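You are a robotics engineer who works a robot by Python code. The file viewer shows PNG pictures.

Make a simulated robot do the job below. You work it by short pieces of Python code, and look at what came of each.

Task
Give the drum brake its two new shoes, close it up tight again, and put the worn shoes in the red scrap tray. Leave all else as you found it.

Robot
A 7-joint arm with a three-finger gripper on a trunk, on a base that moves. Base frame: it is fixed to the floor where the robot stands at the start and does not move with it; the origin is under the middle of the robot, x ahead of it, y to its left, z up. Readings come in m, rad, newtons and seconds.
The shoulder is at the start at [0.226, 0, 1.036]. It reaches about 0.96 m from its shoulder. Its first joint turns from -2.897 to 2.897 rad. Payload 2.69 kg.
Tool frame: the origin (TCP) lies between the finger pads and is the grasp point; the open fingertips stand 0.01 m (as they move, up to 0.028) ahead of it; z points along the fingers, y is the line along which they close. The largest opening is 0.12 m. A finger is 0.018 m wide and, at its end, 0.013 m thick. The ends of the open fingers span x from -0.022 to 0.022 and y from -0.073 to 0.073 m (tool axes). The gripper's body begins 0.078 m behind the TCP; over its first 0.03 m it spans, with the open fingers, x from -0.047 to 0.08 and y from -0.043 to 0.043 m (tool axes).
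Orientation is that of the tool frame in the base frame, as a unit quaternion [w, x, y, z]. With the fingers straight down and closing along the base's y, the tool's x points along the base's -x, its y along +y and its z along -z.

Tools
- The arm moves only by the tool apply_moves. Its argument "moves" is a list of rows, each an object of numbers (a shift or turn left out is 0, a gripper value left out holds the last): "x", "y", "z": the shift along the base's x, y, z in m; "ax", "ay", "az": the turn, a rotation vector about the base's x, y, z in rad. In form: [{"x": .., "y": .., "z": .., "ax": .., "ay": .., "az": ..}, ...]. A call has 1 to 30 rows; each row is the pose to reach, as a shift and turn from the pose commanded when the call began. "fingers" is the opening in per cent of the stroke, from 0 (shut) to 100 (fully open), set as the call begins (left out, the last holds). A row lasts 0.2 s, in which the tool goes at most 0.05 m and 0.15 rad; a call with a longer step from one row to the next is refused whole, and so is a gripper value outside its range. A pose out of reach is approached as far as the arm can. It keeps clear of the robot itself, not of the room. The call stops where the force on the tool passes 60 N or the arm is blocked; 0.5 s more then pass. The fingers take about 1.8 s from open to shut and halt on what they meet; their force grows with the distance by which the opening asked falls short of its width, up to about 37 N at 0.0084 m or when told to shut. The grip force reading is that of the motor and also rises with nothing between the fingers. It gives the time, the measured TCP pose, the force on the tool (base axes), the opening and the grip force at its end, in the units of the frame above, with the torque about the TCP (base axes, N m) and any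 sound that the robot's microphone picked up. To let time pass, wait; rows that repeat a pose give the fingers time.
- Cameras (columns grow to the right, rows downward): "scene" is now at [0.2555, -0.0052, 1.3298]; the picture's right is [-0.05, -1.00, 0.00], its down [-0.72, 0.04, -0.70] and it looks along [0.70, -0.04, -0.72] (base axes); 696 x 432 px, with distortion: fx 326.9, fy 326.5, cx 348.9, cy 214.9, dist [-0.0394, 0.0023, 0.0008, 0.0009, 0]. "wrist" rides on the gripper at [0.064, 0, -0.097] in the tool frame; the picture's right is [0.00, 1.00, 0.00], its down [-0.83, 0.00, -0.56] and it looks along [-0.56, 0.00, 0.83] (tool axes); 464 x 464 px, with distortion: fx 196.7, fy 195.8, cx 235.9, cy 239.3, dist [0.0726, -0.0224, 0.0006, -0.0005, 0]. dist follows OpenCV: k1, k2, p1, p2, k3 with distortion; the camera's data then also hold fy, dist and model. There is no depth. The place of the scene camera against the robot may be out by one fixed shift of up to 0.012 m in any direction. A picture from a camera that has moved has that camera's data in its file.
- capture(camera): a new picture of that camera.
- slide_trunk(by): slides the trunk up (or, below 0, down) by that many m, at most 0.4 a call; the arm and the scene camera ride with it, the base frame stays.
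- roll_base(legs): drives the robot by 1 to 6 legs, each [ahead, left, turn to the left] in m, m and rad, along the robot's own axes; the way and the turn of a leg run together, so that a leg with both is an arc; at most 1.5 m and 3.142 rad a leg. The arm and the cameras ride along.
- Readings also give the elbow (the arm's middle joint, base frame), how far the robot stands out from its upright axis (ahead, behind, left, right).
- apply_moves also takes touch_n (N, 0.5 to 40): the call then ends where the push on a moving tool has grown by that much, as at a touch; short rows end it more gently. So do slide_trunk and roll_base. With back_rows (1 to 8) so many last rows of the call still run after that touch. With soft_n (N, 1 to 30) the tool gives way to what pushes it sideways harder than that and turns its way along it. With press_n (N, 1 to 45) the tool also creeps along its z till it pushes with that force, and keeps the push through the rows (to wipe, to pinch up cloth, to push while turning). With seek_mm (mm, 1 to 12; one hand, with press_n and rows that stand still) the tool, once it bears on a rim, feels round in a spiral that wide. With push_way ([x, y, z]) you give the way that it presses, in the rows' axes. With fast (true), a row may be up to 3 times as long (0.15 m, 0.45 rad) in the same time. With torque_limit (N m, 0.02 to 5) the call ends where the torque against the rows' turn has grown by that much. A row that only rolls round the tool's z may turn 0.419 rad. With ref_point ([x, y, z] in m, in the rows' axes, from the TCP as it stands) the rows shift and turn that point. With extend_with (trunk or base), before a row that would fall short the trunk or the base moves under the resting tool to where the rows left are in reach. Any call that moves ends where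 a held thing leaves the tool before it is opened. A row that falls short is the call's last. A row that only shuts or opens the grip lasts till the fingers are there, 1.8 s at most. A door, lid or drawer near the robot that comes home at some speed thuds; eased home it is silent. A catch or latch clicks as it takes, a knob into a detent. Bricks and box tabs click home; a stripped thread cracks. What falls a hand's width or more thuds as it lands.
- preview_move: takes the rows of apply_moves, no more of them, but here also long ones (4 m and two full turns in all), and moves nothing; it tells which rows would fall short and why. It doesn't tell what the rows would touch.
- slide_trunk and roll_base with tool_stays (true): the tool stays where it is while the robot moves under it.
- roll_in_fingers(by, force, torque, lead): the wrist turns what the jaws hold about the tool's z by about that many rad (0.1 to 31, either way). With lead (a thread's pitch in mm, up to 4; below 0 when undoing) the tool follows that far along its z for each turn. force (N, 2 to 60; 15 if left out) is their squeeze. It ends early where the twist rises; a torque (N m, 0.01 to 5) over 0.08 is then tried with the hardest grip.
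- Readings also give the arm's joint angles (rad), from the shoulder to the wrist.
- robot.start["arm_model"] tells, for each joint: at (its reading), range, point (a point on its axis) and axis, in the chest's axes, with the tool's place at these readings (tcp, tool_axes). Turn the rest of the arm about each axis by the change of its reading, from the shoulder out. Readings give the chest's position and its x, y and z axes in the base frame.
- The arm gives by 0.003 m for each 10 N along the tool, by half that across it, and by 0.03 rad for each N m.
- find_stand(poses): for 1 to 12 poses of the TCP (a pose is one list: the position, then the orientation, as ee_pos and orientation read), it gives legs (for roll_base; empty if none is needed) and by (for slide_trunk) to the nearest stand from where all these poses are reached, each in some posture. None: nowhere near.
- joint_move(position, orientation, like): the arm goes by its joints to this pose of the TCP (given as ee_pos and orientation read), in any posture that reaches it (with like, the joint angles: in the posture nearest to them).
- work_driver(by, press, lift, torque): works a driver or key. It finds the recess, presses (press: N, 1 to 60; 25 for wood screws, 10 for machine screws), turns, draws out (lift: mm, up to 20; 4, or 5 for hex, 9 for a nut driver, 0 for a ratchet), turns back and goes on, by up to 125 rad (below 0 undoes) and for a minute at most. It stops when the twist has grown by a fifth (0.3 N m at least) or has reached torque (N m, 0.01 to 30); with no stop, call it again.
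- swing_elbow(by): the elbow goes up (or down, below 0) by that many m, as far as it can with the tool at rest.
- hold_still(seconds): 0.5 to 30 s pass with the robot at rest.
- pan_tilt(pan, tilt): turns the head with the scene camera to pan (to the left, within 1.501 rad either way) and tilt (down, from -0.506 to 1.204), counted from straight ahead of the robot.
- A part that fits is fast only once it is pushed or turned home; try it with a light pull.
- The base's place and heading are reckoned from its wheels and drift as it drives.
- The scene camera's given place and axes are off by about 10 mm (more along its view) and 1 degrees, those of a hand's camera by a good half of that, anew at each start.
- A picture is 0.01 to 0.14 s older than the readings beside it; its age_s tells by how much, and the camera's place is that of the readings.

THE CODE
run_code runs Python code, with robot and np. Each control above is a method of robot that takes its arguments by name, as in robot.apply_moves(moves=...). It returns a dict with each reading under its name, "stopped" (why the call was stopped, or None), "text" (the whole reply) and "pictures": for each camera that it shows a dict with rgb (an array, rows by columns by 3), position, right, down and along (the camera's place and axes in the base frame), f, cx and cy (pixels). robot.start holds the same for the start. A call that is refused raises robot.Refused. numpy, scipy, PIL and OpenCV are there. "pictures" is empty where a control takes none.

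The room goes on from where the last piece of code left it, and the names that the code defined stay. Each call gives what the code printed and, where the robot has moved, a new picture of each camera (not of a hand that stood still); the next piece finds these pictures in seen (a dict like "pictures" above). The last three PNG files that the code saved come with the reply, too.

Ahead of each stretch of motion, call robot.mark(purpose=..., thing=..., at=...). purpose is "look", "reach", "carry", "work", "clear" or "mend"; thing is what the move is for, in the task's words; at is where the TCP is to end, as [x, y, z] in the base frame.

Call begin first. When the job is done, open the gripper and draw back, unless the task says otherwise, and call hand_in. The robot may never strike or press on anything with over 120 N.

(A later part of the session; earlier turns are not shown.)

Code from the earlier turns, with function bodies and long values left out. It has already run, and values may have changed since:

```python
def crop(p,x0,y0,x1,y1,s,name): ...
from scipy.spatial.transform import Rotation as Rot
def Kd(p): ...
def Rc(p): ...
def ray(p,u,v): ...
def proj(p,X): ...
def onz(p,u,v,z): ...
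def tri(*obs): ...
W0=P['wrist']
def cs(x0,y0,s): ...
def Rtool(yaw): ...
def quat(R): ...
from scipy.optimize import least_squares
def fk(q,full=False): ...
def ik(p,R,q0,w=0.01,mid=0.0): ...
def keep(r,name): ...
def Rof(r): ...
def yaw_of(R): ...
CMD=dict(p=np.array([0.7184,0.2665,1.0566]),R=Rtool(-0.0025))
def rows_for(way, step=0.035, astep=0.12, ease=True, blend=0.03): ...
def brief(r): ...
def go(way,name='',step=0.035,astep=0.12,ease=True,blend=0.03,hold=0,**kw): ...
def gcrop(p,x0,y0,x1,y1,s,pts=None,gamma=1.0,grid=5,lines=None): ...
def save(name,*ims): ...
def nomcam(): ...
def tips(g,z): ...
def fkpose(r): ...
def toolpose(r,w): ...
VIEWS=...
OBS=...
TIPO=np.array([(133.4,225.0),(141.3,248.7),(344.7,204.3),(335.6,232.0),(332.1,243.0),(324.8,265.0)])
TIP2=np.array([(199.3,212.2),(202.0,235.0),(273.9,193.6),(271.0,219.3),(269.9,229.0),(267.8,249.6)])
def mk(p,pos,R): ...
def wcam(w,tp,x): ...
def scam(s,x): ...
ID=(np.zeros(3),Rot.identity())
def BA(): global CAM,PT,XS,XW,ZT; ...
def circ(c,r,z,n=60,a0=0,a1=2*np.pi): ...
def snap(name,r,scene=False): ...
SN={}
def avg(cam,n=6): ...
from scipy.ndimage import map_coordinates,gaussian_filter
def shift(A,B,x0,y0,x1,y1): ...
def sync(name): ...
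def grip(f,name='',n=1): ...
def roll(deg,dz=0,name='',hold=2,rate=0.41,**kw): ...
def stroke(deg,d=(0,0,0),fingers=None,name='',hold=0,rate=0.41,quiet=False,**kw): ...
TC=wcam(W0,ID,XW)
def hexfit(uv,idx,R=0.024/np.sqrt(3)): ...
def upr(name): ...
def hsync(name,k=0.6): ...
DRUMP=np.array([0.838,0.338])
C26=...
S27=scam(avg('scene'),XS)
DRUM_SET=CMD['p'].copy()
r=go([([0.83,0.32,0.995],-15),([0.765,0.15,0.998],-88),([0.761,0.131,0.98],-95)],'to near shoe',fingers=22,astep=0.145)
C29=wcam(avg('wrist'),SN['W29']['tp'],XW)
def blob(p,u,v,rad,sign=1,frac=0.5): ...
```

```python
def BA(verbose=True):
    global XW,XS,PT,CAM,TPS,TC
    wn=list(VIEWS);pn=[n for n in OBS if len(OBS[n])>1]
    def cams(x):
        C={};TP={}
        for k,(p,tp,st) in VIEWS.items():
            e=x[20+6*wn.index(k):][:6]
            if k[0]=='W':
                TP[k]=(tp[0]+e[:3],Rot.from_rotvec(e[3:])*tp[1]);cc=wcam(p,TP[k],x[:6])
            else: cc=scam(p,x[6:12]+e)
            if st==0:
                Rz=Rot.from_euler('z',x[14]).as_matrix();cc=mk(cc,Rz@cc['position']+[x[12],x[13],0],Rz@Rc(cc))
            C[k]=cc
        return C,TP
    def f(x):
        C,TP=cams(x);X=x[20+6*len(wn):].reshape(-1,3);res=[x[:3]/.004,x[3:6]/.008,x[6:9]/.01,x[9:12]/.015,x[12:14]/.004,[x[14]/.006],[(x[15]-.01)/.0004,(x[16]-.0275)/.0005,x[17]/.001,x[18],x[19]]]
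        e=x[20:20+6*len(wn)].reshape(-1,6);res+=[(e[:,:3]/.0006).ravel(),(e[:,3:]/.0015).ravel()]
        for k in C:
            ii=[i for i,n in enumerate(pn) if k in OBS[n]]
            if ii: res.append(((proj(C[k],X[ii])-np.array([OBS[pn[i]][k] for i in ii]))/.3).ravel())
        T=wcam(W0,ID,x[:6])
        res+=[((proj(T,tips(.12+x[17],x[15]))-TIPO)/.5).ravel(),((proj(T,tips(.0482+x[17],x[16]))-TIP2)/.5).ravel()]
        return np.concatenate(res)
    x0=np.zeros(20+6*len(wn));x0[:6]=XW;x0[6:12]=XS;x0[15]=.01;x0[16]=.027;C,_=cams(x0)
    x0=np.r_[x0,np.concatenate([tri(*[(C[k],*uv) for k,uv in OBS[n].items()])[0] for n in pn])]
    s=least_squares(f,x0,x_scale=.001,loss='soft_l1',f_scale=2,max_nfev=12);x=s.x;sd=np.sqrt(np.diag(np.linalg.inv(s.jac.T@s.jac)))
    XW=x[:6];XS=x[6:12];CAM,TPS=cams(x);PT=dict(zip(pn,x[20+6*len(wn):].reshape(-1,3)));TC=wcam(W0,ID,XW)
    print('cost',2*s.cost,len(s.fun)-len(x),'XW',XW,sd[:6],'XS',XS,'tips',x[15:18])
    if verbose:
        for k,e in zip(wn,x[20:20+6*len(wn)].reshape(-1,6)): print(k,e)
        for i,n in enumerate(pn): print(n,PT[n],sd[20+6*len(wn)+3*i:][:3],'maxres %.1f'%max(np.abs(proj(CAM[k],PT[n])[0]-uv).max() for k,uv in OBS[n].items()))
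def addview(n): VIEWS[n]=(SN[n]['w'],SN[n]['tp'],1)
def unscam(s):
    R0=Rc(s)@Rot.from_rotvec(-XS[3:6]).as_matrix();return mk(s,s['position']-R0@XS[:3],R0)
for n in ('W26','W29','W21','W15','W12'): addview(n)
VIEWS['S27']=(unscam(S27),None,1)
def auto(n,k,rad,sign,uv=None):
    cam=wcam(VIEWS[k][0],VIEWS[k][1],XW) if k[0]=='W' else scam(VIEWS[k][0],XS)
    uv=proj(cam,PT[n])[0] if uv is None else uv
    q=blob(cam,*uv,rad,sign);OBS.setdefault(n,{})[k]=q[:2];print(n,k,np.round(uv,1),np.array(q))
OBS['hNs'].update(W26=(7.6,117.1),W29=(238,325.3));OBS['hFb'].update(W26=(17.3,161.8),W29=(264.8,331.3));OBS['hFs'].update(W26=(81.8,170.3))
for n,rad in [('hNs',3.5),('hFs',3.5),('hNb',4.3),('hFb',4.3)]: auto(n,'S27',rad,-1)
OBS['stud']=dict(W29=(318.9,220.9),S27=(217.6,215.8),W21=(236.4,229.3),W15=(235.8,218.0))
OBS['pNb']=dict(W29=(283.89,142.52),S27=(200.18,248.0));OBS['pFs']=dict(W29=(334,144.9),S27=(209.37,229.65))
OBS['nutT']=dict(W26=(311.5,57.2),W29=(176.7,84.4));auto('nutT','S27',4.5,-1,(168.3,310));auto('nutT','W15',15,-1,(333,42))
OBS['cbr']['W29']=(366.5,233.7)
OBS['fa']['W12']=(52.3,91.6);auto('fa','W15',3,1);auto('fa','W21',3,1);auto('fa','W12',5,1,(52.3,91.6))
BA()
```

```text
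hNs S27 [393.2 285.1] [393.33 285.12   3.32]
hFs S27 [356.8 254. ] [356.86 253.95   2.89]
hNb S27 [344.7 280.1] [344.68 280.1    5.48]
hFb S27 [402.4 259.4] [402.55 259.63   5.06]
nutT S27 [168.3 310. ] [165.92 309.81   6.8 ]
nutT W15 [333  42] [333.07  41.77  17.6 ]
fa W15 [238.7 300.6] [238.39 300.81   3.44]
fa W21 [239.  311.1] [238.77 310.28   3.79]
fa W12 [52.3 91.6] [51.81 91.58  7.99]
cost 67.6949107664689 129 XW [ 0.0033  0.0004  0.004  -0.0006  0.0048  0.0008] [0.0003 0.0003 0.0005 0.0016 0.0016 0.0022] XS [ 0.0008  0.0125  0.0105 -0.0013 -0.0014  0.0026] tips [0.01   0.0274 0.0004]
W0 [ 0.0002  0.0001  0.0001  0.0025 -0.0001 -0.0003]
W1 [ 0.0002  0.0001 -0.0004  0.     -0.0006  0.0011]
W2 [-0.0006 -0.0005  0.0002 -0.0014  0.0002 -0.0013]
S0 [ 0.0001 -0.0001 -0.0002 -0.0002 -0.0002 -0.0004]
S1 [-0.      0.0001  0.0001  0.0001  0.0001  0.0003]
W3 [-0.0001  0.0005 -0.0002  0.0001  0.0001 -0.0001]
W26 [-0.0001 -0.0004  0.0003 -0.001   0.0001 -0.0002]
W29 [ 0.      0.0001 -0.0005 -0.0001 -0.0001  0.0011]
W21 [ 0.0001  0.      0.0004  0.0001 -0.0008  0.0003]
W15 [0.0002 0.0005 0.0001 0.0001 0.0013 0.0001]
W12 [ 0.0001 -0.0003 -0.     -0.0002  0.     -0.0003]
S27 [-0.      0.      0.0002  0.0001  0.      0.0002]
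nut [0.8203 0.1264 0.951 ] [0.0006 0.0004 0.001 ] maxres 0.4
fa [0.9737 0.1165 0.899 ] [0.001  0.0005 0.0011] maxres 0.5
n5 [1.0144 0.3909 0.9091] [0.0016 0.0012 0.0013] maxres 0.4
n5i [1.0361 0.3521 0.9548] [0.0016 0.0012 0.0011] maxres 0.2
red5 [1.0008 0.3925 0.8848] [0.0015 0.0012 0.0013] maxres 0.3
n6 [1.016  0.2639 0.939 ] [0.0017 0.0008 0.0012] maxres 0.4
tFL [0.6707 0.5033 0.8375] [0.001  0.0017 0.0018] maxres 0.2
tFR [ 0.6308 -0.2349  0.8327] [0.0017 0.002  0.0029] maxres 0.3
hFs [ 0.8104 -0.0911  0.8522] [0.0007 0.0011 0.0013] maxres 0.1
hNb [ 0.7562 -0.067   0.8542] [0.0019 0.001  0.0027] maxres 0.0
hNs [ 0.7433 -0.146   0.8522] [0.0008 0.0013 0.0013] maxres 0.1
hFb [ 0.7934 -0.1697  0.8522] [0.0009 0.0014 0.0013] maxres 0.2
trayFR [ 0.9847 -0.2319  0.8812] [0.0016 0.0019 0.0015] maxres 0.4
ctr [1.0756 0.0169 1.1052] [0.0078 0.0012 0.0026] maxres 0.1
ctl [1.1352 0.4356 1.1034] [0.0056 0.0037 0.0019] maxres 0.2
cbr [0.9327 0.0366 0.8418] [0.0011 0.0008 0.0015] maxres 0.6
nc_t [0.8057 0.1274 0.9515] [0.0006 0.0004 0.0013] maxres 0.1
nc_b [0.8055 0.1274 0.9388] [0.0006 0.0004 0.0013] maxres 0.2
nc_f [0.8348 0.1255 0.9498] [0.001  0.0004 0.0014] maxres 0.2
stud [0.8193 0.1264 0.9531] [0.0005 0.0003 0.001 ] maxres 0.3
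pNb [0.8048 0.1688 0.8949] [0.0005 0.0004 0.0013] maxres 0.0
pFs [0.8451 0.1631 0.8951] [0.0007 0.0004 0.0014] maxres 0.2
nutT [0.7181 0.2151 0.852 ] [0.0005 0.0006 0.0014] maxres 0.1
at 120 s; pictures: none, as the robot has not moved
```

```python
Sx=CAM['S27'];Cx=CAM['W29']
pins={k:onz(Sx,*uv,0.895) for k,uv in dict(Nb=(200.18,248.0),Fs=(209.37,229.65),Fb=(254.29,232.5),Ns=(247,251.1)).items()}
cen=np.mean(list(pins.values()),0);print('centre',cen)
pol=lambda v:(round(np.hypot(v[0],v[1]),4),round(np.degrees(np.arctan2(v[1],v[0])),2))
for k,v in pins.items(): print(k,v,pol(v-cen))
print('near',pol(pins['Nb']-pins['Ns']),'far',pol(pins['Fs']-pins['Fb']))
hol={k:onz(Sx,*OBS['h'+k]['S27'],0.8522) for k in pins}
print(hol,'near',pol(hol['Nb']-hol['Ns']),'far',pol(hol['Fs']-hol['Fb']))
def fitc(cam,uvs,z):
    X=np.array([onz(cam,*uv,z)[:2] for uv in uvs]);s=least_squares(lambda x:np.linalg.norm(X-x[:2],axis=1)-x[2],[*X.mean(0),.05]);return s.x,np.abs(s.fun).max()
w29=cs(200,80,6);w29c=cs(262,105,14)
inner=[w29(*q) for q in [(227,700),(243,560),(290,445),(375,345),(480,288),(780,257),(880,315),(960,420),(995,560),(975,700),(900,820),(800,895),(330,905),(255,810)]]
for z in (0.889,0.892,0.895,0.898): print(z,fitc(Cx,inner,z))
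print('rim end far',tri((Cx,*w29c(975,150)),(Sx,196.2,230.7)),'lining end',tri((Cx,*w29c(1190,100)),(Sx,196.3,227.3)))
for z in (0.885,):
    print('boss Fs',fitc(Cx,[w29c(*q) for q in [(765,560),(820,410),(1000,328),(1140,450),(1085,630),(900,732)]],z))
    print('boss Nb',fitc(Cx,[w29c(*q) for q in [(103,520),(160,665),(260,698),(410,610),(468,470),(400,325)]],z))
```

```text
centre [0.8192 0.1265 0.895 ]
Nb [0.8046 0.1689 0.895 ] (np.float64(0.0449), np.float64(109.02))
Fs [0.8448 0.1632 0.895 ] (np.float64(0.0448), np.float64(55.21))
Fb [0.8337 0.0838 0.895 ] (np.float64(0.045), np.float64(-71.29))
Ns [0.7938 0.0899 0.895 ] (np.float64(0.0445), np.float64(-124.8))
near (np.float64(0.0797), np.float64(82.23)) far (np.float64(0.0802), np.float64(82.04))
{'Nb': array([ 0.7575, -0.067 ,  0.8522]), 'Fs': array([ 0.8104, -0.0911,  0.8522]), 'Fb': array([ 0.7934, -0.1697,  0.8522]), 'Ns': array([ 0.7433, -0.146 ,  0.8522])} near (np.float64(0.0803), np.float64(79.75)) far (np.float64(0.0805), np.float64(77.76))
0.889 (array([0.8225, 0.1224, 0.0599]), np.float64(0.002232211885765202))
0.892 (array([0.8216, 0.1236, 0.0589]), np.float64(0.002196101678024462))
0.895 (array([0.8207, 0.1248, 0.0579]), np.float64(0.0021599914700446074))
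0.898 (array([0.8198, 0.126 , 0.057 ]), np.float64(0.0021238812623706263))
rim end far (array([0.8379, 0.1834, 0.8999]), [0.0011574582388405102, 0.0011574582388405867]) lining end (array([0.8476, 0.1852, 0.8995]), [5.130303652111835e-05, 5.1303036521128684e-05])
boss Fs (array([0.8451, 0.1632, 0.0111]), np.float64(0.000525444217301085))
boss Nb (array([0.8048, 0.169 , 0.0109]), np.float64(0.000249022119789501))
at 120 s; pictures: none, as the robot has not moved
```

```python
SH=dict(ri=0.0565,rm=0.060,ro=0.065,h=0.024,hb=0.013,hw=0.008,rw=0.038,py=0.0204,ae=80,al=72)
# shoe frame: origin arc centre at the bottom, +x toward the middle of the rim, big hole at -y, z up
def shoe_lines(S=SH):
    e=np.radians(S['ae']);l=np.radians(S['al']);O=(0,0)
    return [circ(O,S['ri'],S['h'],40,-e,e),circ(O,S['rm'],S['h'],40,-e,e),circ(O,S['ro'],S['h'],40,-l,l),circ(O,S['ro'],0,40,-l,l),circ(O,S['ri'],S['hw'],30,-.9,.9),circ(O,S['rw'],S['hw'],30,-.87,.87),
      circ((S['py'],-.04),.0045,S['hb'],24),circ((S['py'],.04),.003,S['hb'],24),circ((S['py'],-.04),.011,S['hb'],24),circ((S['py'],.04),.011,S['hb'],24)]
def place(L,c,deg): return [Rot.from_euler('z',deg,degrees=True).apply(l)+c for l in L]
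def from_holes(hb,hs,z):
    d=(hs-hb)[:2];ang=np.arctan2(d[1],d[0])-np.pi/2;m=(hb+hs)[:2]/2
    return np.r_[m-SH['py']*np.array([np.cos(ang),np.sin(ang)]),z],np.degrees(ang)
AX=np.array([0.8193,0.1263]);BY=-7.9
NN=from_holes(hol['Nb'],hol['Ns'],0.8392);NF=from_holes(hol['Fb'],hol['Fs'],0.8392);print(NN,NF)
def world_lines(): 
    L=shoe_lines();return place(L,np.r_[AX,0.872],BY)+place(L,np.r_[AX,0.872],BY+180)+place(L,*NN)+place(L,*NF)
WL=world_lines()
save('a.png',gcrop(Cx,210,95,390,255,6,gamma=.6,grid=0,lines=[proj(Cx,l) for l in WL[:20]]))
save('b.png',gcrop(Sx,180,205,275,290,8,gamma=.7,grid=0,lines=[proj(Sx,l) for l in WL[:20]]),gcrop(Sx,325,225,420,318,8,grid=0,lines=[proj(Sx,l) for l in WL[20:]]))
save('c.png',gcrop(CAM['W26'],0,65,110,210,7,grid=0,lines=[proj(CAM['W26'],l) for l in WL[20:]]),gcrop(Cx,210,275,295,350,9,grid=0,lines=[proj(Cx,l) for l in WL[20:]]))
```

```text
(array([ 0.7705, -0.1101,  0.8392]), np.float64(-190.2456244112851)) (array([ 0.782 , -0.1261,  0.8392]), np.float64(-12.240371805593083))
at 120 s; pictures: a.png, b.png, c.png
```

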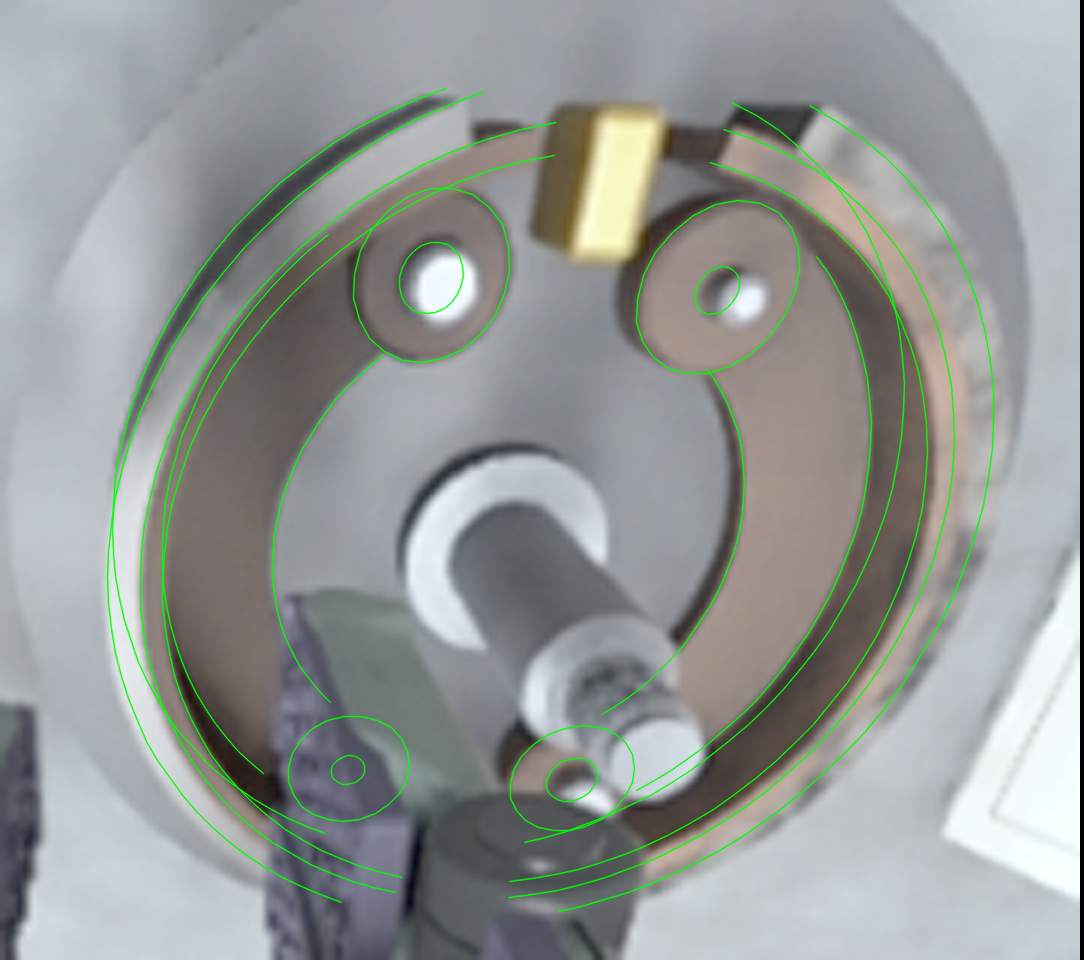

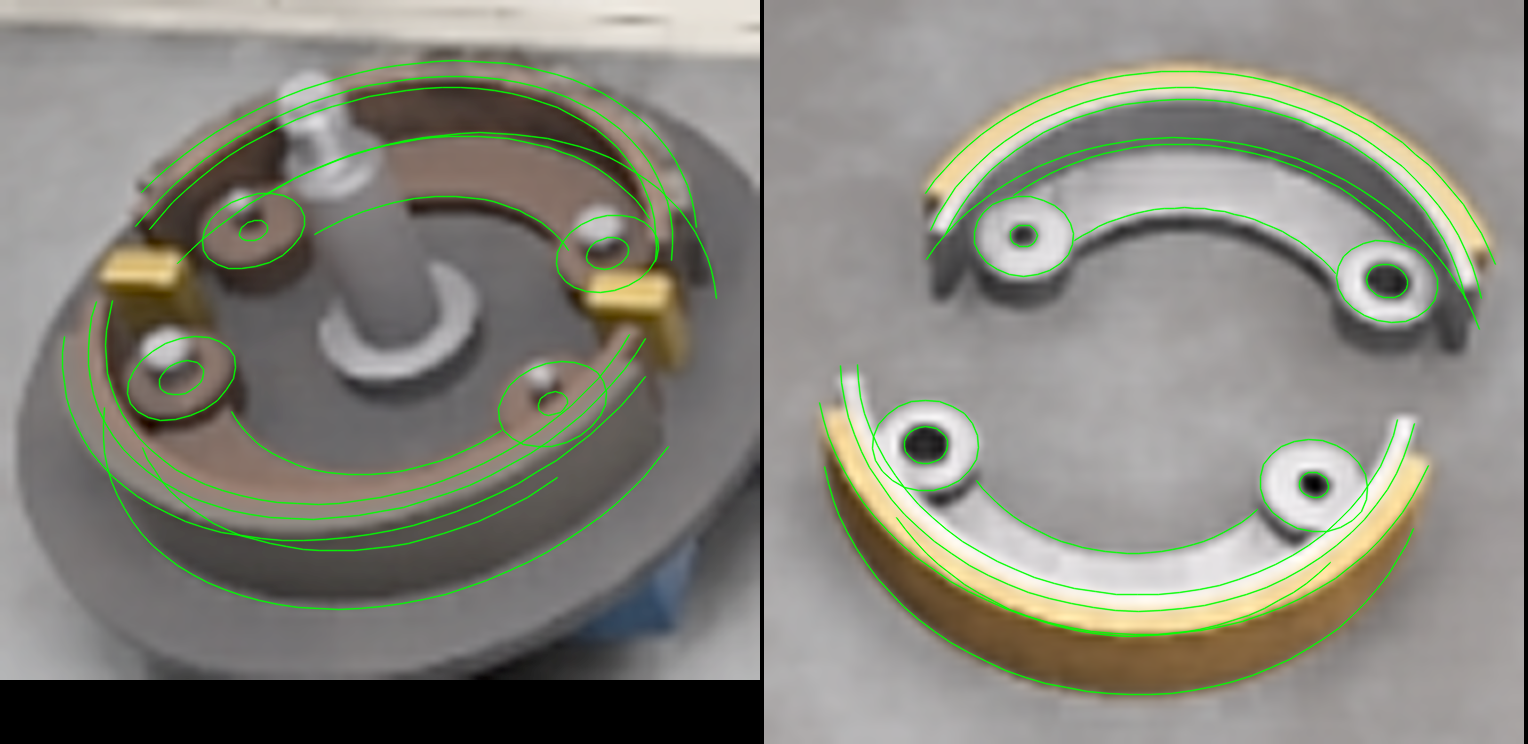

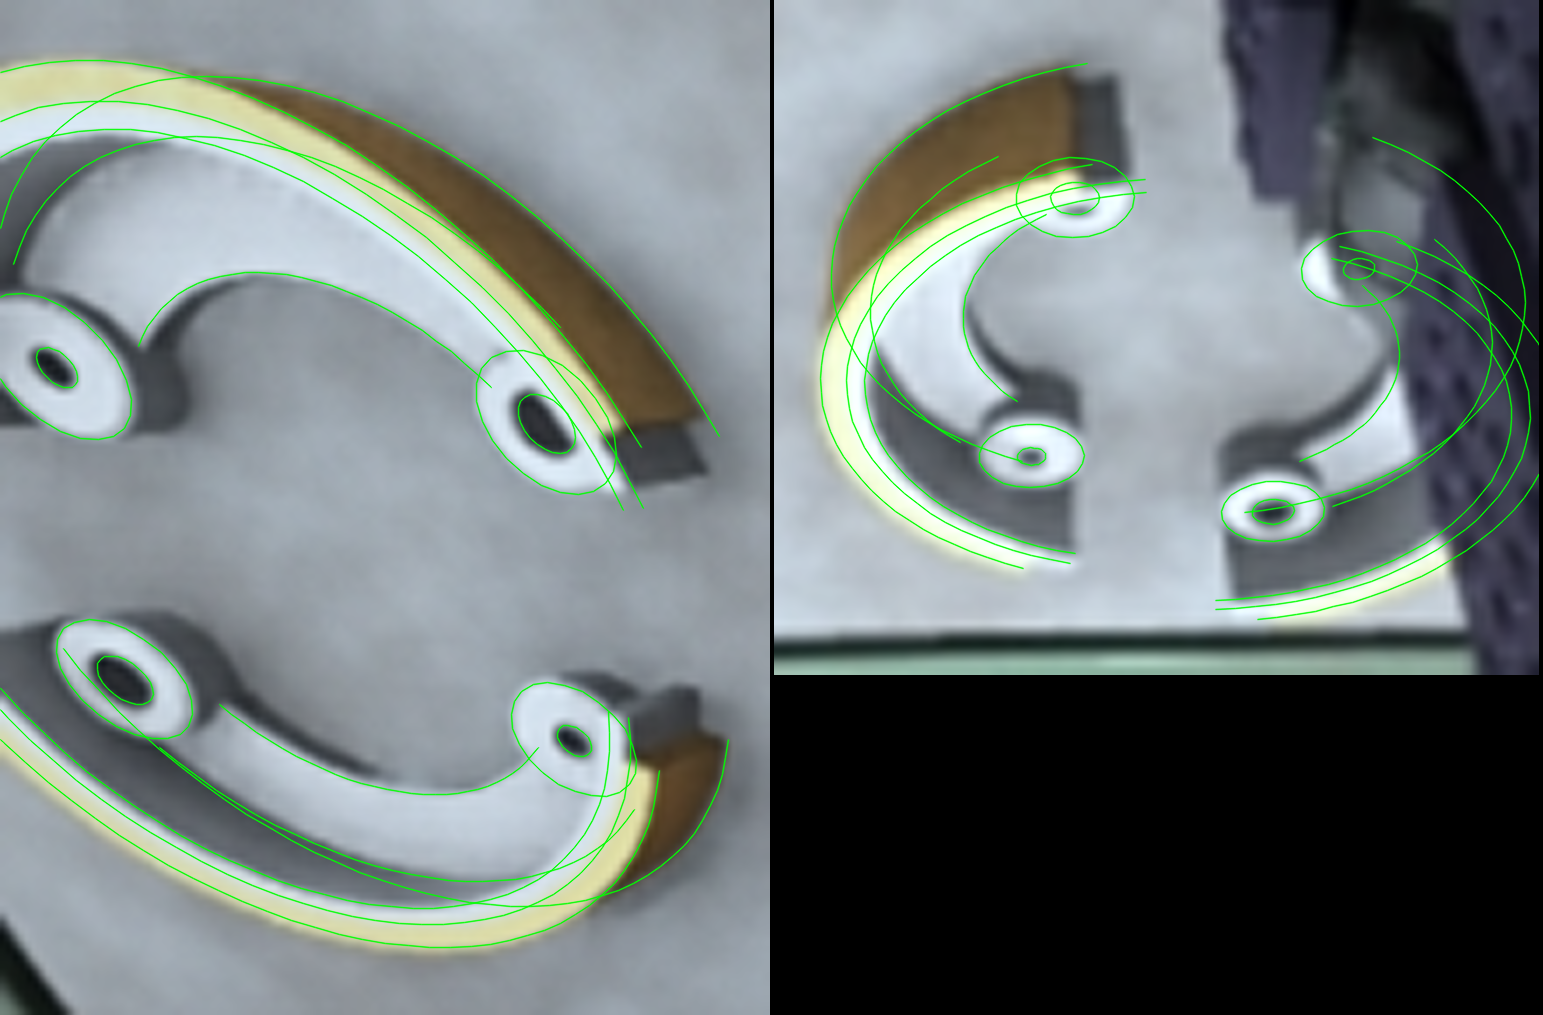

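```python
def dirv(deg): return np.array([np.cos(np.radians(deg)),np.sin(np.radians(deg))])
CMD['p']=TPS['W29'][0].copy();CMD['R']=Rtool(np.radians(-95.1))
GN=AX+0.058*dirv(BY+180);GF=AX+0.058*dirv(BY)
robot.mark(purpose='reach',thing='near worn shoe',at=[*GN,0.9125])
r=go([([*GN,0.96],BY-90),([*GN,0.932],BY-90)],'near shoe pre',step=0.02,fingers=21)
r=go([([*GN,0.9125],BY-90)],'near shoe',step=0.005,touch_n=4,ease=False)
C30=snap('W30',r,True)
if not r['stopped']:
    r=grip(0,'grip old near',2)
C31=snap('W31',r,True)
save('a.png',gcrop(C30,195,110,400,300,3,gamma=.6,grid=10),gcrop(C31,195,110,400,300,3,gamma=.6,grid=10))
```

```text
t 121.1 pos [0.7621, 0.1339, 0.9325] yaw -97.70 zax [-0.003 -0.003 -1.   ] F [-0.3, -0.1, 1.4] M [-0.01, 0.03, 0.03] gap 0.0267 gf 0.0 q [-1.635, 1.792, 1.316, 2.157, -1.902, -1.655, 1.14] trunk [-0.616, -0.003] stopped None
   >> joints allow a turn about the tool's z of: [1.92, -1.222]
   meas-cmd [ 0.2495 -0.3718  0.5   ]
t 122.2 pos [0.762, 0.1342, 0.9124] yaw -97.70 zax [-0.003 -0.003 -1.   ] F [0.1, -0.1, 0.4] M [0.0, 0.0, 0.0] gap 0.0267 gf 0.2 q [-1.637, 1.765, 1.353, 2.175, -1.859, -1.637, 1.133] trunk [-0.616, -0.003] stopped None
   >> joints allow a turn about the tool's z of: [1.92, -1.396]
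   meas-cmd [ 0.1495 -0.0718 -0.1   ]
W30 ee [0.762  0.1342 0.9124] cam [0.7627 0.134  0.9127] fk [0.762  0.1329 0.9123] cmd [0.7619 0.1343 0.9125]
t 123.4 pos [0.7618, 0.1342, 0.9124] yaw -97.70 zax [-0.003 -0.003 -1.   ] F [-0.9, 0.9, -0.5] M [-0.03, 0.0, 0.04] gap 0.0139 gf 36.3 q [-1.637, 1.765, 1.353, 2.175, -1.859, -1.637, 1.133] trunk [-0.616, -0.003] stopped None
   >> mean force: [-0.15, -0.1, 0.16]
   >> joints allow a turn about the tool's z of: [1.92, -1.396]
W31 ee [0.7618 0.1342 0.9124] cam [0.7626 0.134  0.9128] fk [0.762  0.1329 0.9123] cmd [0.7619 0.1343 0.9125]
at 123 s; pictures: scene, wrist, a.png
```

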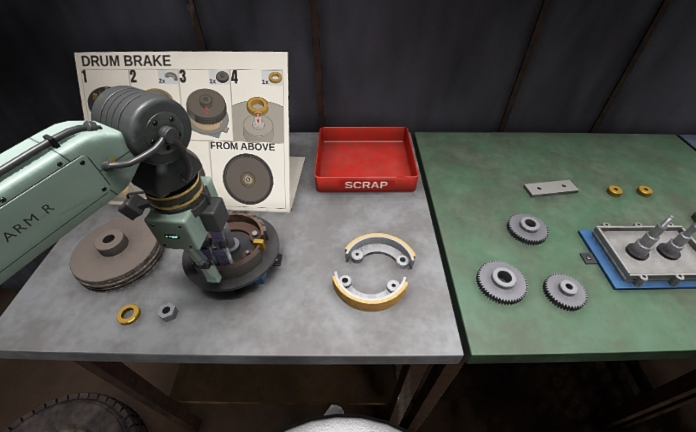

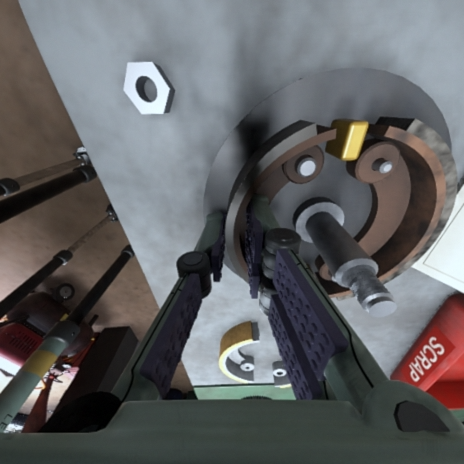

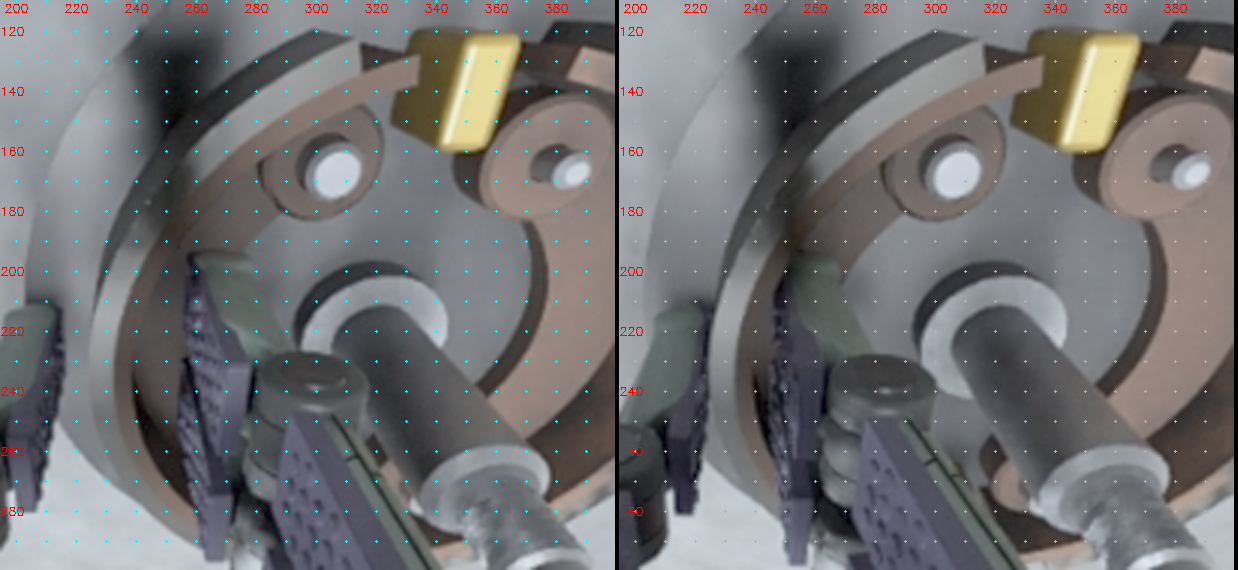

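```python
SN['W31']['avg']=avg('wrist')
robot.mark(purpose='carry',thing='near worn shoe',at=[1.075,-0.2,0.88])
r=go([([*GN,0.94],BY-90)],'lift old near',step=0.005,touch_n=12,hold=0)
C32=snap('W32',r,True);SN['W32']['avg']=avg('wrist')
save('a.png',gcrop(C31,215,105,400,260,4,gamma=.6,grid=10),gcrop(C32,215,105,400,260,4,gamma=.6,grid=10))
save('b.png',gcrop(SN['W32']['s'],175,205,285,295,10,gamma=.7))
```

```text
t 125.2 pos [0.7632, 0.1345, 0.9408] yaw -97.70 zax [-0.003 -0.003 -1.   ] F [-0.7, 0.0, -0.9] M [0.01, 0.02, 0.02] gap 0.0139 gf 37.3 q [-1.635, 1.798, 1.3, 2.143, -1.915, -1.669, 1.145] trunk [-0.616, -0.003] stopped None
   >> joints allow a turn about the tool's z of: [1.92, -1.047]
   meas-cmd [1.3495 0.2282 0.8   ]
W32 ee [0.7632 0.1345 0.9408] cam [0.764  0.1367 0.9408] fk [0.762  0.1346 0.9408] cmd [0.7619 0.1343 0.94  ]
at 125 s; pictures: scene, wrist, a.png, b.png
```

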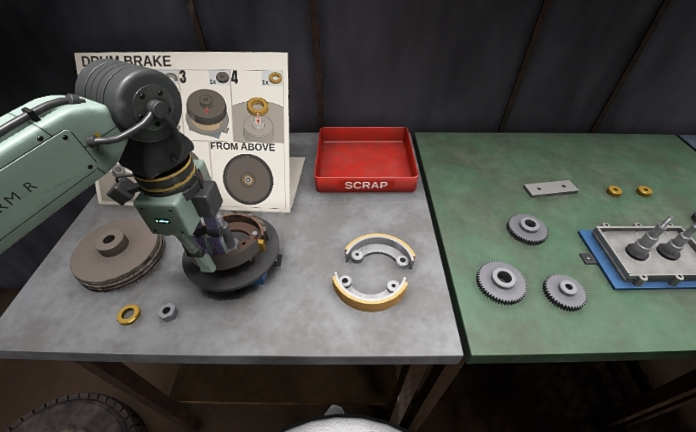

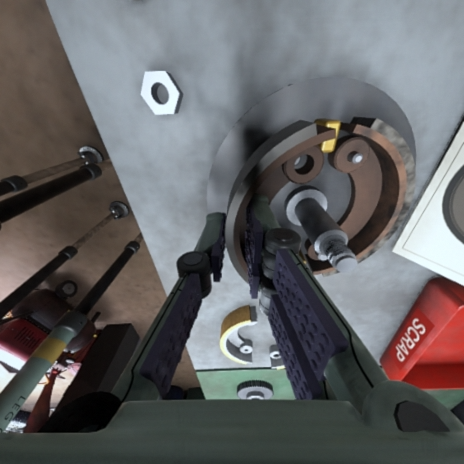

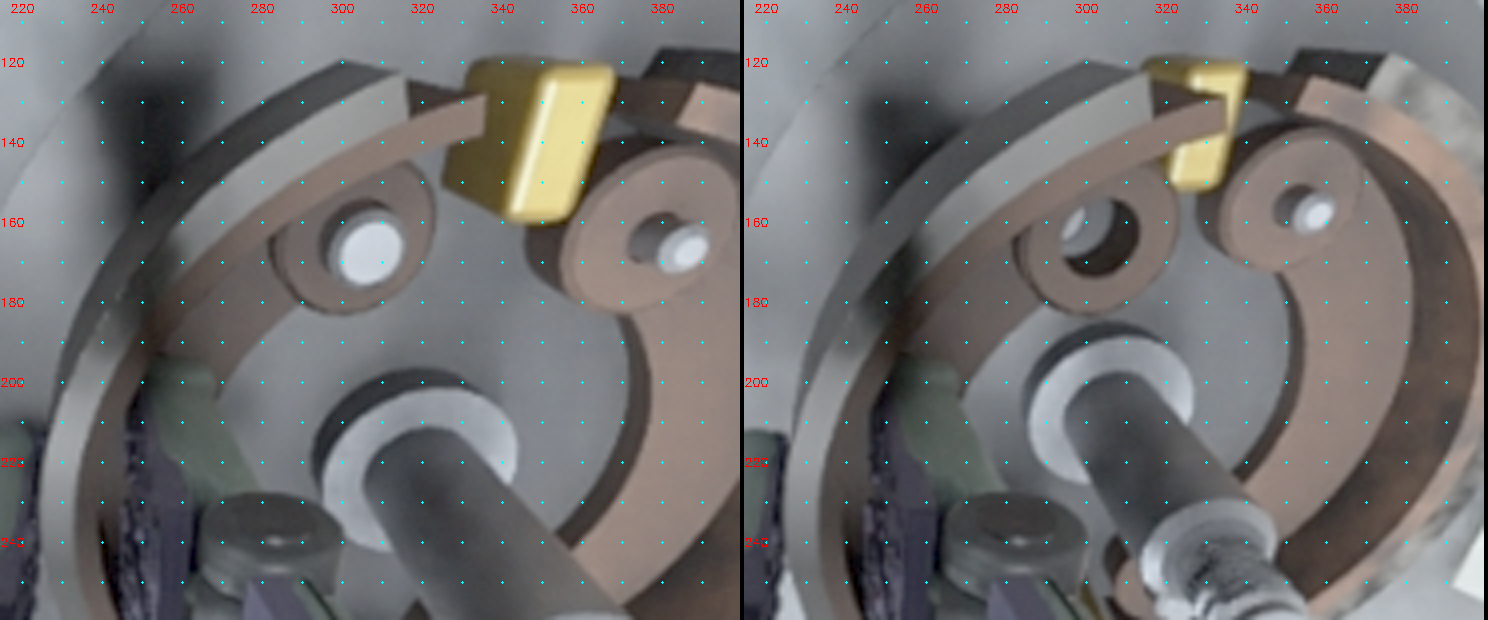

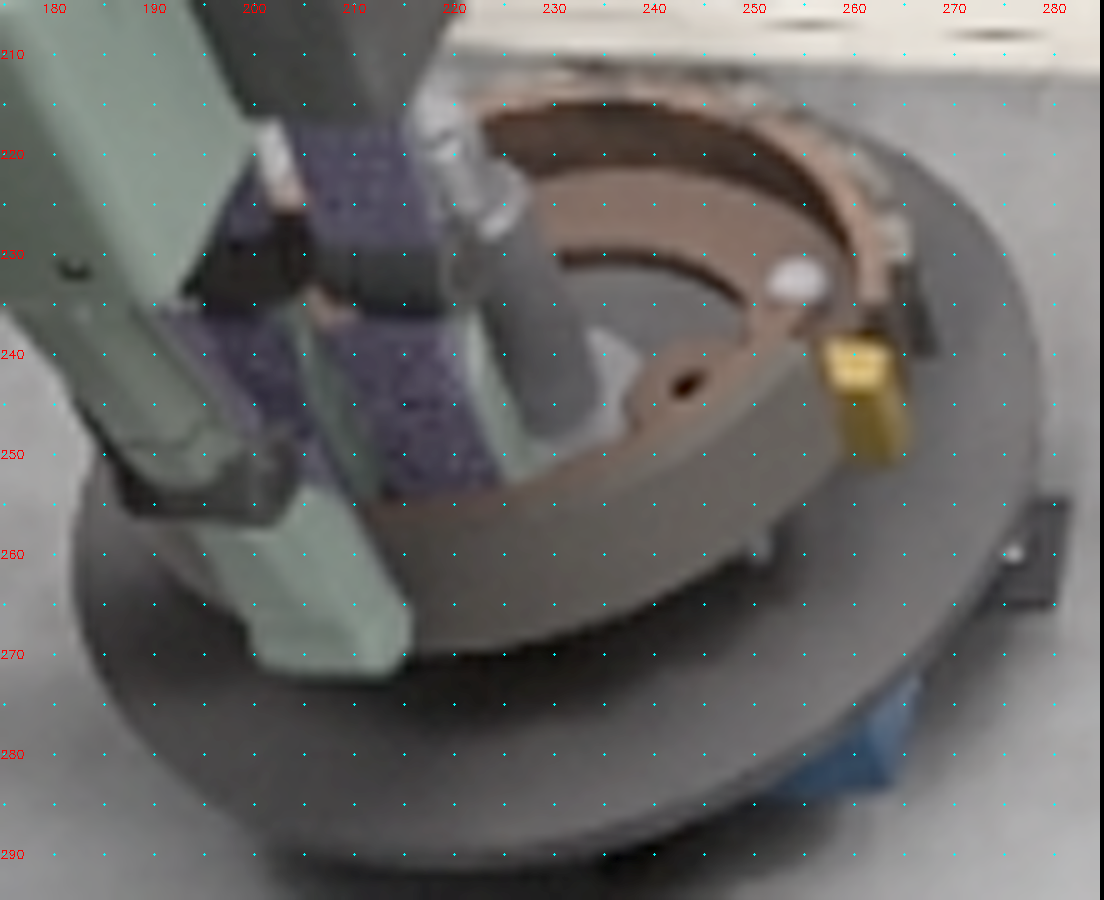

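```python
def prev(way,**k):
    way=[(w[0],Rtool(np.radians(w[1]))) for w in way];rows=rows_for(way,**k);t=robot.preview_move(moves=rows)['text'];print(len(rows),t);return t.startswith('every row')
T1=np.array([1.08,-0.187])
way=[([*GN,1.02],BY-90),([0.91,-0.11,1.01],-45),([*T1,0.965],-4),([*T1,0.895],-3)]
if prev(way+[([*T1,0.875],-3)]):
    r=go(way,'to tray',blend=0.03)
    C33=snap('W33',r,True)
```

```text
20 every row is in reach
t 129.5 pos [1.078, -0.1863, 0.8949] yaw -2.75 zax [ 0.004 -0.004 -1.   ] F [0.8, -0.4, -1.3] M [-0.03, 0.0, 0.03] gap 0.0139 gf 37.2 q [-0.293, 1.81, 1.724, 0.988, -1.857, -1.573, -0.63] trunk [-0.616, -0.003] stopped None
   >> joints allow a turn about the tool's z of: [3.665, -2.443]
   meas-cmd [-2.   0.7 -0.1]
W33 ee [ 1.078  -0.1863  0.8949] cam [ 1.0777 -0.1872  0.8947] fk [ 1.0777 -0.1875  0.8961] cmd [ 1.08  -0.187  0.895]
at 129 s; pictures: scene, wrist
```

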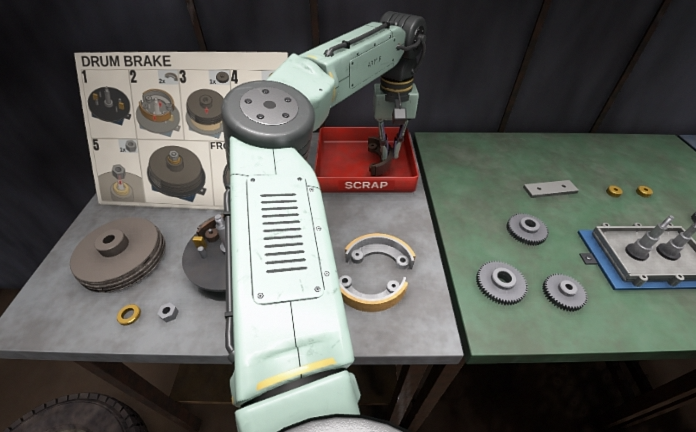

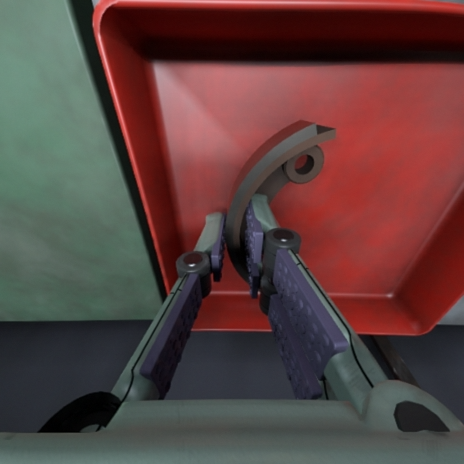

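```python
r=go([([*T1,0.872],-3)],'set old near',step=0.003,touch_n=3,ease=False)
assert r['stopped']
C34=snap('W34',r);hsync('W34',0.3)
robot.mark(purpose='clear',thing='near worn shoe',at=[*T1,0.97])
r=grip(21,'release old near')
robot.mark(purpose='reach',thing='far worn shoe',at=[*GF,0.9125])
r=go([([*CMD['p'][:2],0.965],-3),([0.91,-0.08,0.995],40),([*GF,1.0],BY+90),([*GF,0.945],BY+90)],'to far shoe',blend=0.035)
C35=snap('W35',r,True);SN['W35']['avg']=avg('wrist')
save('a.png',gcrop(C35,195,100,420,290,5,gamma=.6,grid=10,lines=[proj(C35,l) for l in WL[:10]]))
```

```text
t 131.3 pos [1.0796, -0.1855, 0.8818] yaw -2.98 zax [ 0.002 -0.004 -1.   ] F [-0.1, 0.1, -0.4] M [-0.02, 0.02, -0.01] gap 0.0139 gf 36.6 q [-0.293, 1.787, 1.724, 0.991, -1.838, -1.559, -0.632] trunk [-0.616, -0.002] stopped stopped in row 7: the force on the tool changed by as much as was asked; the commanded pose now lies on the row's line, as far along as the tool got
   >> joints allow a turn about the tool's z of: [3.665, -2.443]
   >> stopped in row 7: the force on the tool changed by as much as was asked; the commanded pose now lies on the row's line, as far along as the tool got
   meas-cmd [0. 0. 0.]
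W34 ee [ 1.0796 -0.1855  0.8818] cam [ 1.08   -0.1861  0.8807] fk [ 1.0788 -0.1878  0.8825] cmd [ 1.0796 -0.1855  0.8818]
t 131.9 pos [1.0798, -0.1874, 0.883] yaw -2.98 zax [ 0.002 -0.004 -1.   ] F [-0.5, -0.7, -0.1] M [0.0, 0.0, 0.01] gap 0.0253 gf 0.0 q [-0.293, 1.789, 1.723, 0.988, -1.838, -1.562, -0.63] trunk [-0.616, -0.002] stopped None
   >> mean force: [0.06, 0.04, -0.04]
   >> joints allow a turn about the tool's z of: [3.665, -2.443]
t 135.7 pos [0.8762, 0.1189, 0.9457] yaw 82.13 zax [ 0.003 -0.    -1.   ] F [0.5, 0.1, 0.5] M [-0.03, 0.0, -0.04] gap 0.0253 gf 0.0 q [-1.319, 1.868, 1.428, 1.812, -1.892, -1.632, -1.958] trunk [-0.616, -0.002] stopped None
   >> joints allow a turn about the tool's z of: [4.887, -1.047]
   meas-cmd [-0.5495  0.5718  0.7   ]
W35 ee [0.8762 0.1189 0.9457] cam [0.8779 0.1187 0.947 ] fk [0.8773 0.1196 0.9444] cmd [0.8767 0.1183 0.945 ]
at 136 s; pictures: scene, wrist, a.png
```

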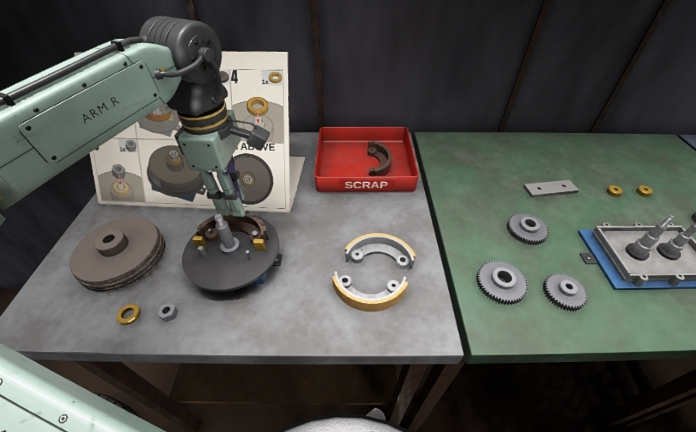

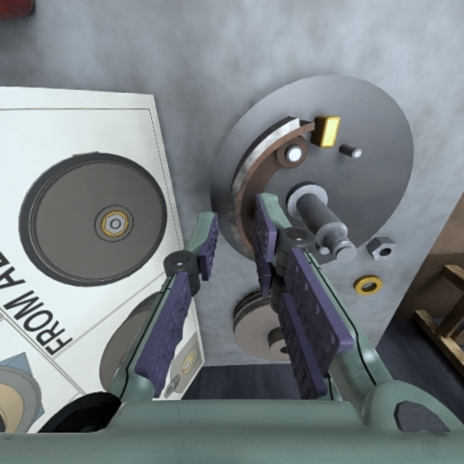

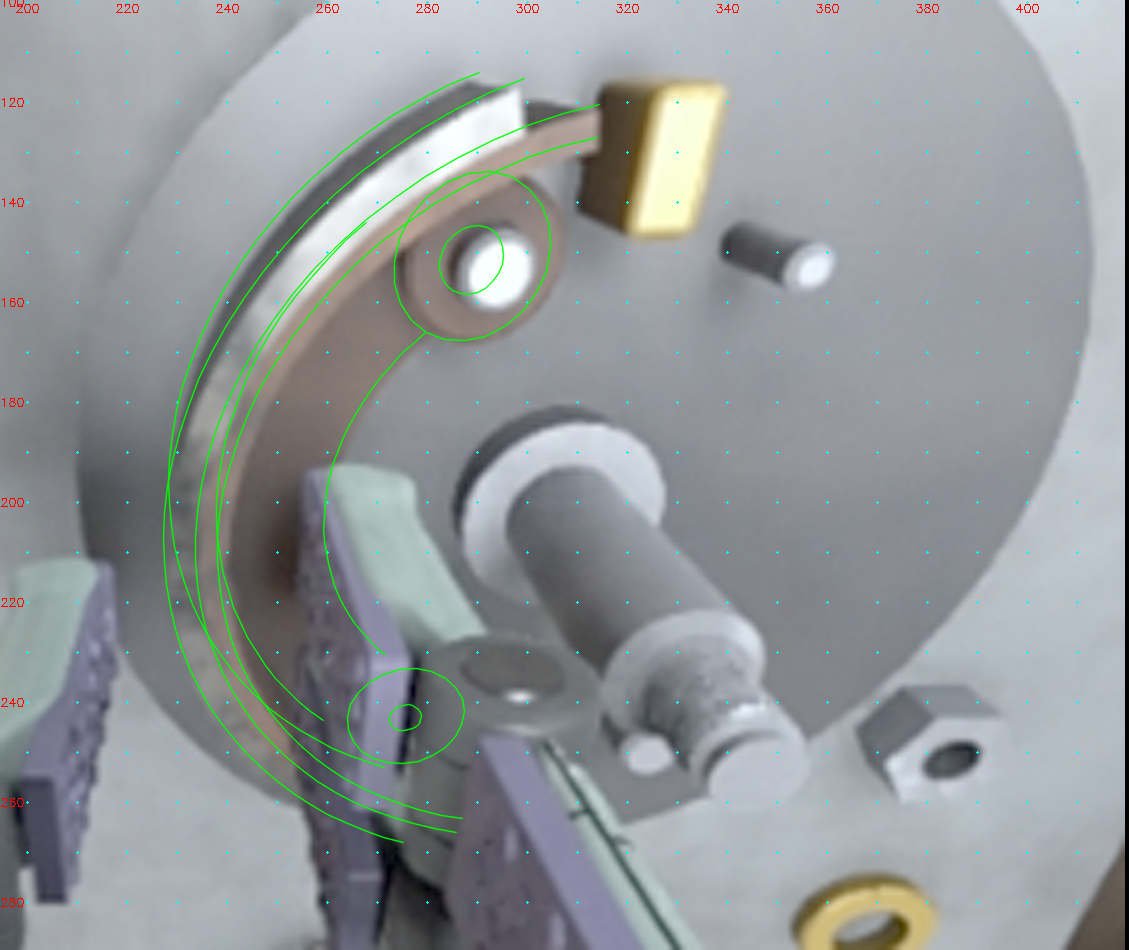

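```python
for n in ('W31','W32','W35'): VIEWS[n]=(SN[n]['avg'],SN[n]['tp'],1)
OBS['pFb']=dict(S27=(254.29,232.5));OBS['pNs']=dict(S27=(247,251.1))
def auto(n,k,rad,sign,uv=None,frac=.5):
    cam=wcam(VIEWS[k][0],VIEWS[k][1],XW) if k[0]=='W' else scam(VIEWS[k][0],XS)
    uv=proj(cam,PT[n])[0] if uv is None else uv
    q=blob(cam,*uv,rad,sign,frac);OBS.setdefault(n,{})[k]=q[:2];print(n,k,np.round(uv,1),np.array(q))
auto('pFb','W35',9,1,(294.5,154),.7);auto('pNs','W35',6,1,(357.5,153),.75);auto('pNb','W35',6,1,(324,250.5))
auto('pNb','W31',11,1,(307.5,167.7),.7);auto('pFs','W31',7,1,(387,167),.75);auto('pFs','W32',6,1,(358,158.2),.75)
def st(k,u,v): return gcrop(VIEWS[k][0],u-22,v-22,u+22,v+22,10,gamma=.7,pts=proj(wcam(*VIEWS[k][:2],XW),PT['stud']),lines=[proj(wcam(*VIEWS[k][:2],XW),circ(PT['stud'],.005,PT['stud'][2]))])
save('a.png',st('W31',381,306),st('W32',347,264),st('W35',345,253))
```

```text
pFb W35 [294.5 154. ] [294.52 154.17  11.95]
pNs W35 [357.5 153. ] [357.37 153.52   5.43]
pNb W35 [324.  250.5] [324.27 250.74   7.73]
pNb W31 [307.5 167.7] [307.23 167.74  14.36]
pFs W31 [387 167] [386.96 167.64   6.58]
pFs W32 [358.  158.2] [358.13 158.45   5.38]
at 136 s; pictures: a.png
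```

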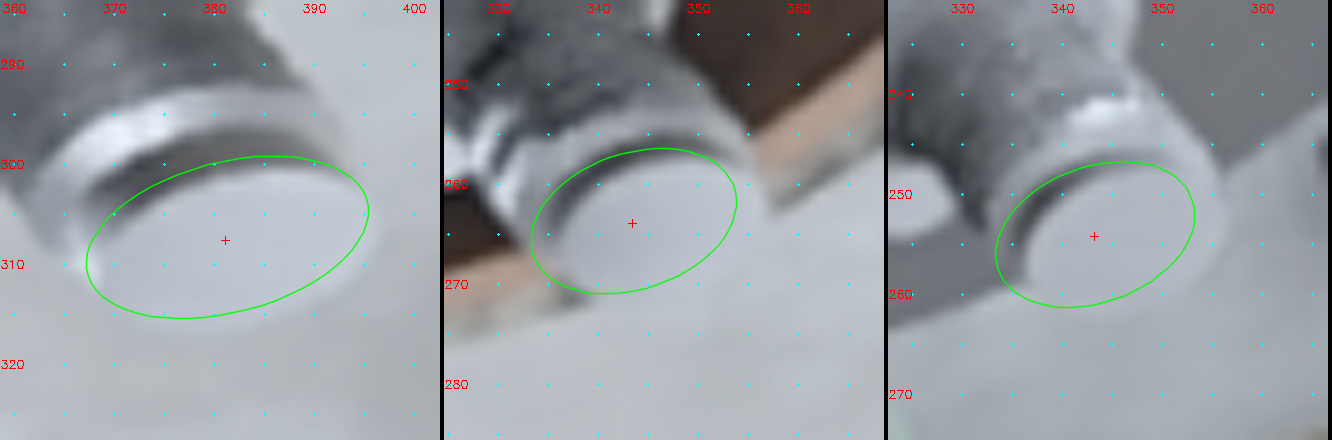

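```python
OBS['stud'].update(W31=(382.5,309.0),W32=(345.8,265.2),W35=(346.2,254.5))
auto('nutT','W31',17,-1,(147,88));auto('nutT','W32',15,-1,(160,92));auto('nutT','W35',8,-1,(385,251.5));auto('fa','W35',4.5,1,(116,224))
BA()
```

```text
nutT W31 [147  88] [145.8   88.62  22.91]
nutT W32 [160  92] [159.23  93.04  18.96]
nutT W35 [385.  251.5] [384.99 251.51   9.13]
fa W35 [116 224] [115.14 223.44   6.83]
cost 87.86873038610986 153 XW [ 0.0031  0.0003  0.0044 -0.0013  0.0053  0.0004] [0.0003 0.0003 0.0005 0.0012 0.0014 0.0021] XS [ 0.0007  0.0123  0.0111 -0.0016 -0.0018  0.0029] tips [0.0101 0.0274 0.0001]
W0 [ 0.0001  0.0001  0.0003  0.0022 -0.0005 -0.0006]
W1 [ 0.0002  0.0001 -0.0003 -0.0001 -0.001   0.0014]
W2 [-0.0005 -0.0004  0.0002 -0.0016  0.0002 -0.0014]
S0 [ 0.0001 -0.     -0.0002 -0.0003 -0.0001 -0.0007]
S1 [-0.0001  0.0001  0.0002 -0.      0.0002  0.0003]
W3 [ 0.      0.0006 -0.0002 -0.      0.0002 -0.0001]
W26 [-0.0001 -0.0004  0.0004 -0.0011  0.0002 -0.0001]
W29 [ 0.0001  0.0001 -0.0001  0.0007 -0.0004  0.0008]
W21 [ 0.0001  0.0001  0.0005  0.0001 -0.0008  0.0005]
W15 [0.0001 0.0005 0.0002 0.0003 0.0014 0.0001]
W12 [ 0.0002 -0.0003  0.     -0.0002 -0.0001 -0.0003]
S27 [-0.      0.      0.      0.0002 -0.0001  0.0004]
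W31 [-0.0002  0.0001 -0.0001  0.0001 -0.0004  0.0002]
W32 [-0.0005 -0.0005 -0.0011 -0.0006  0.0007  0.0002]
W35 [ 0.0007  0.0001 -0.0003 -0.0002  0.0003 -0.0006]
nut [0.8205 0.1265 0.9507] [0.0005 0.0003 0.0009] maxres 0.3
fa [0.9737 0.1167 0.8988] [0.0008 0.0005 0.0009] maxres 0.5
n5 [1.015  0.3914 0.9086] [0.0015 0.0012 0.0012] maxres 0.4
n5i [1.0367 0.3526 0.9543] [0.0016 0.0011 0.001 ] maxres 0.3
red5 [1.0014 0.393  0.8842] [0.0014 0.0011 0.0012] maxres 0.2
n6 [1.0165 0.2642 0.9385] [0.0016 0.0008 0.0011] maxres 0.5
tFL [0.6707 0.5036 0.837 ] [0.001  0.0015 0.0017] maxres 0.3
tFR [ 0.6311 -0.2345  0.8326] [0.0017 0.0017 0.0028] maxres 0.3
hFs [ 0.8106 -0.0908  0.8521] [0.0007 0.0009 0.0011] maxres 0.1
hNb [ 0.7571 -0.0668  0.8532] [0.0019 0.0008 0.0026] maxres 0.1
hNs [ 0.7435 -0.1456  0.8521] [0.0007 0.0011 0.0011] maxres 0.1
hFb [ 0.7936 -0.1693  0.8521] [0.0008 0.0012 0.0011] maxres 0.2
trayFR [ 0.9849 -0.2315  0.8808] [0.0015 0.0017 0.0013] maxres 0.3
ctr [1.0883 0.0182 1.101 ] [0.0086 0.0012 0.0028] maxres 0.4
ctl [1.1443 0.4415 1.1006] [0.0059 0.0039 0.0019] maxres 0.3
cbr [0.9327 0.0367 0.842 ] [0.001  0.0007 0.0013] maxres 0.7
nc_t [0.8059 0.1275 0.9514] [0.0006 0.0003 0.0012] maxres 0.1
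nc_b [0.8056 0.1275 0.9388] [0.0005 0.0003 0.0012] maxres 0.2
nc_f [0.8349 0.1256 0.9498] [0.001  0.0004 0.0013] maxres 0.2
stud [0.8191 0.1264 0.9536] [0.0003 0.0003 0.0006] maxres 0.3
pNb [0.8047 0.1689 0.8959] [0.0003 0.0003 0.0007] maxres 0.3
pFs [0.845  0.1631 0.8961] [0.0005 0.0003 0.0009] maxres 0.3
nutT [0.7182 0.215  0.8523] [0.0004 0.0004 0.0009] maxres 0.2
pFb [0.8334 0.084  0.8957] [0.0004 0.0004 0.001 ] maxres 0.1
pNs [0.7931 0.0897 0.8963] [0.0004 0.0004 0.0009] maxres 0.0
at 136 s; pictures: none, as the robot has not moved
```

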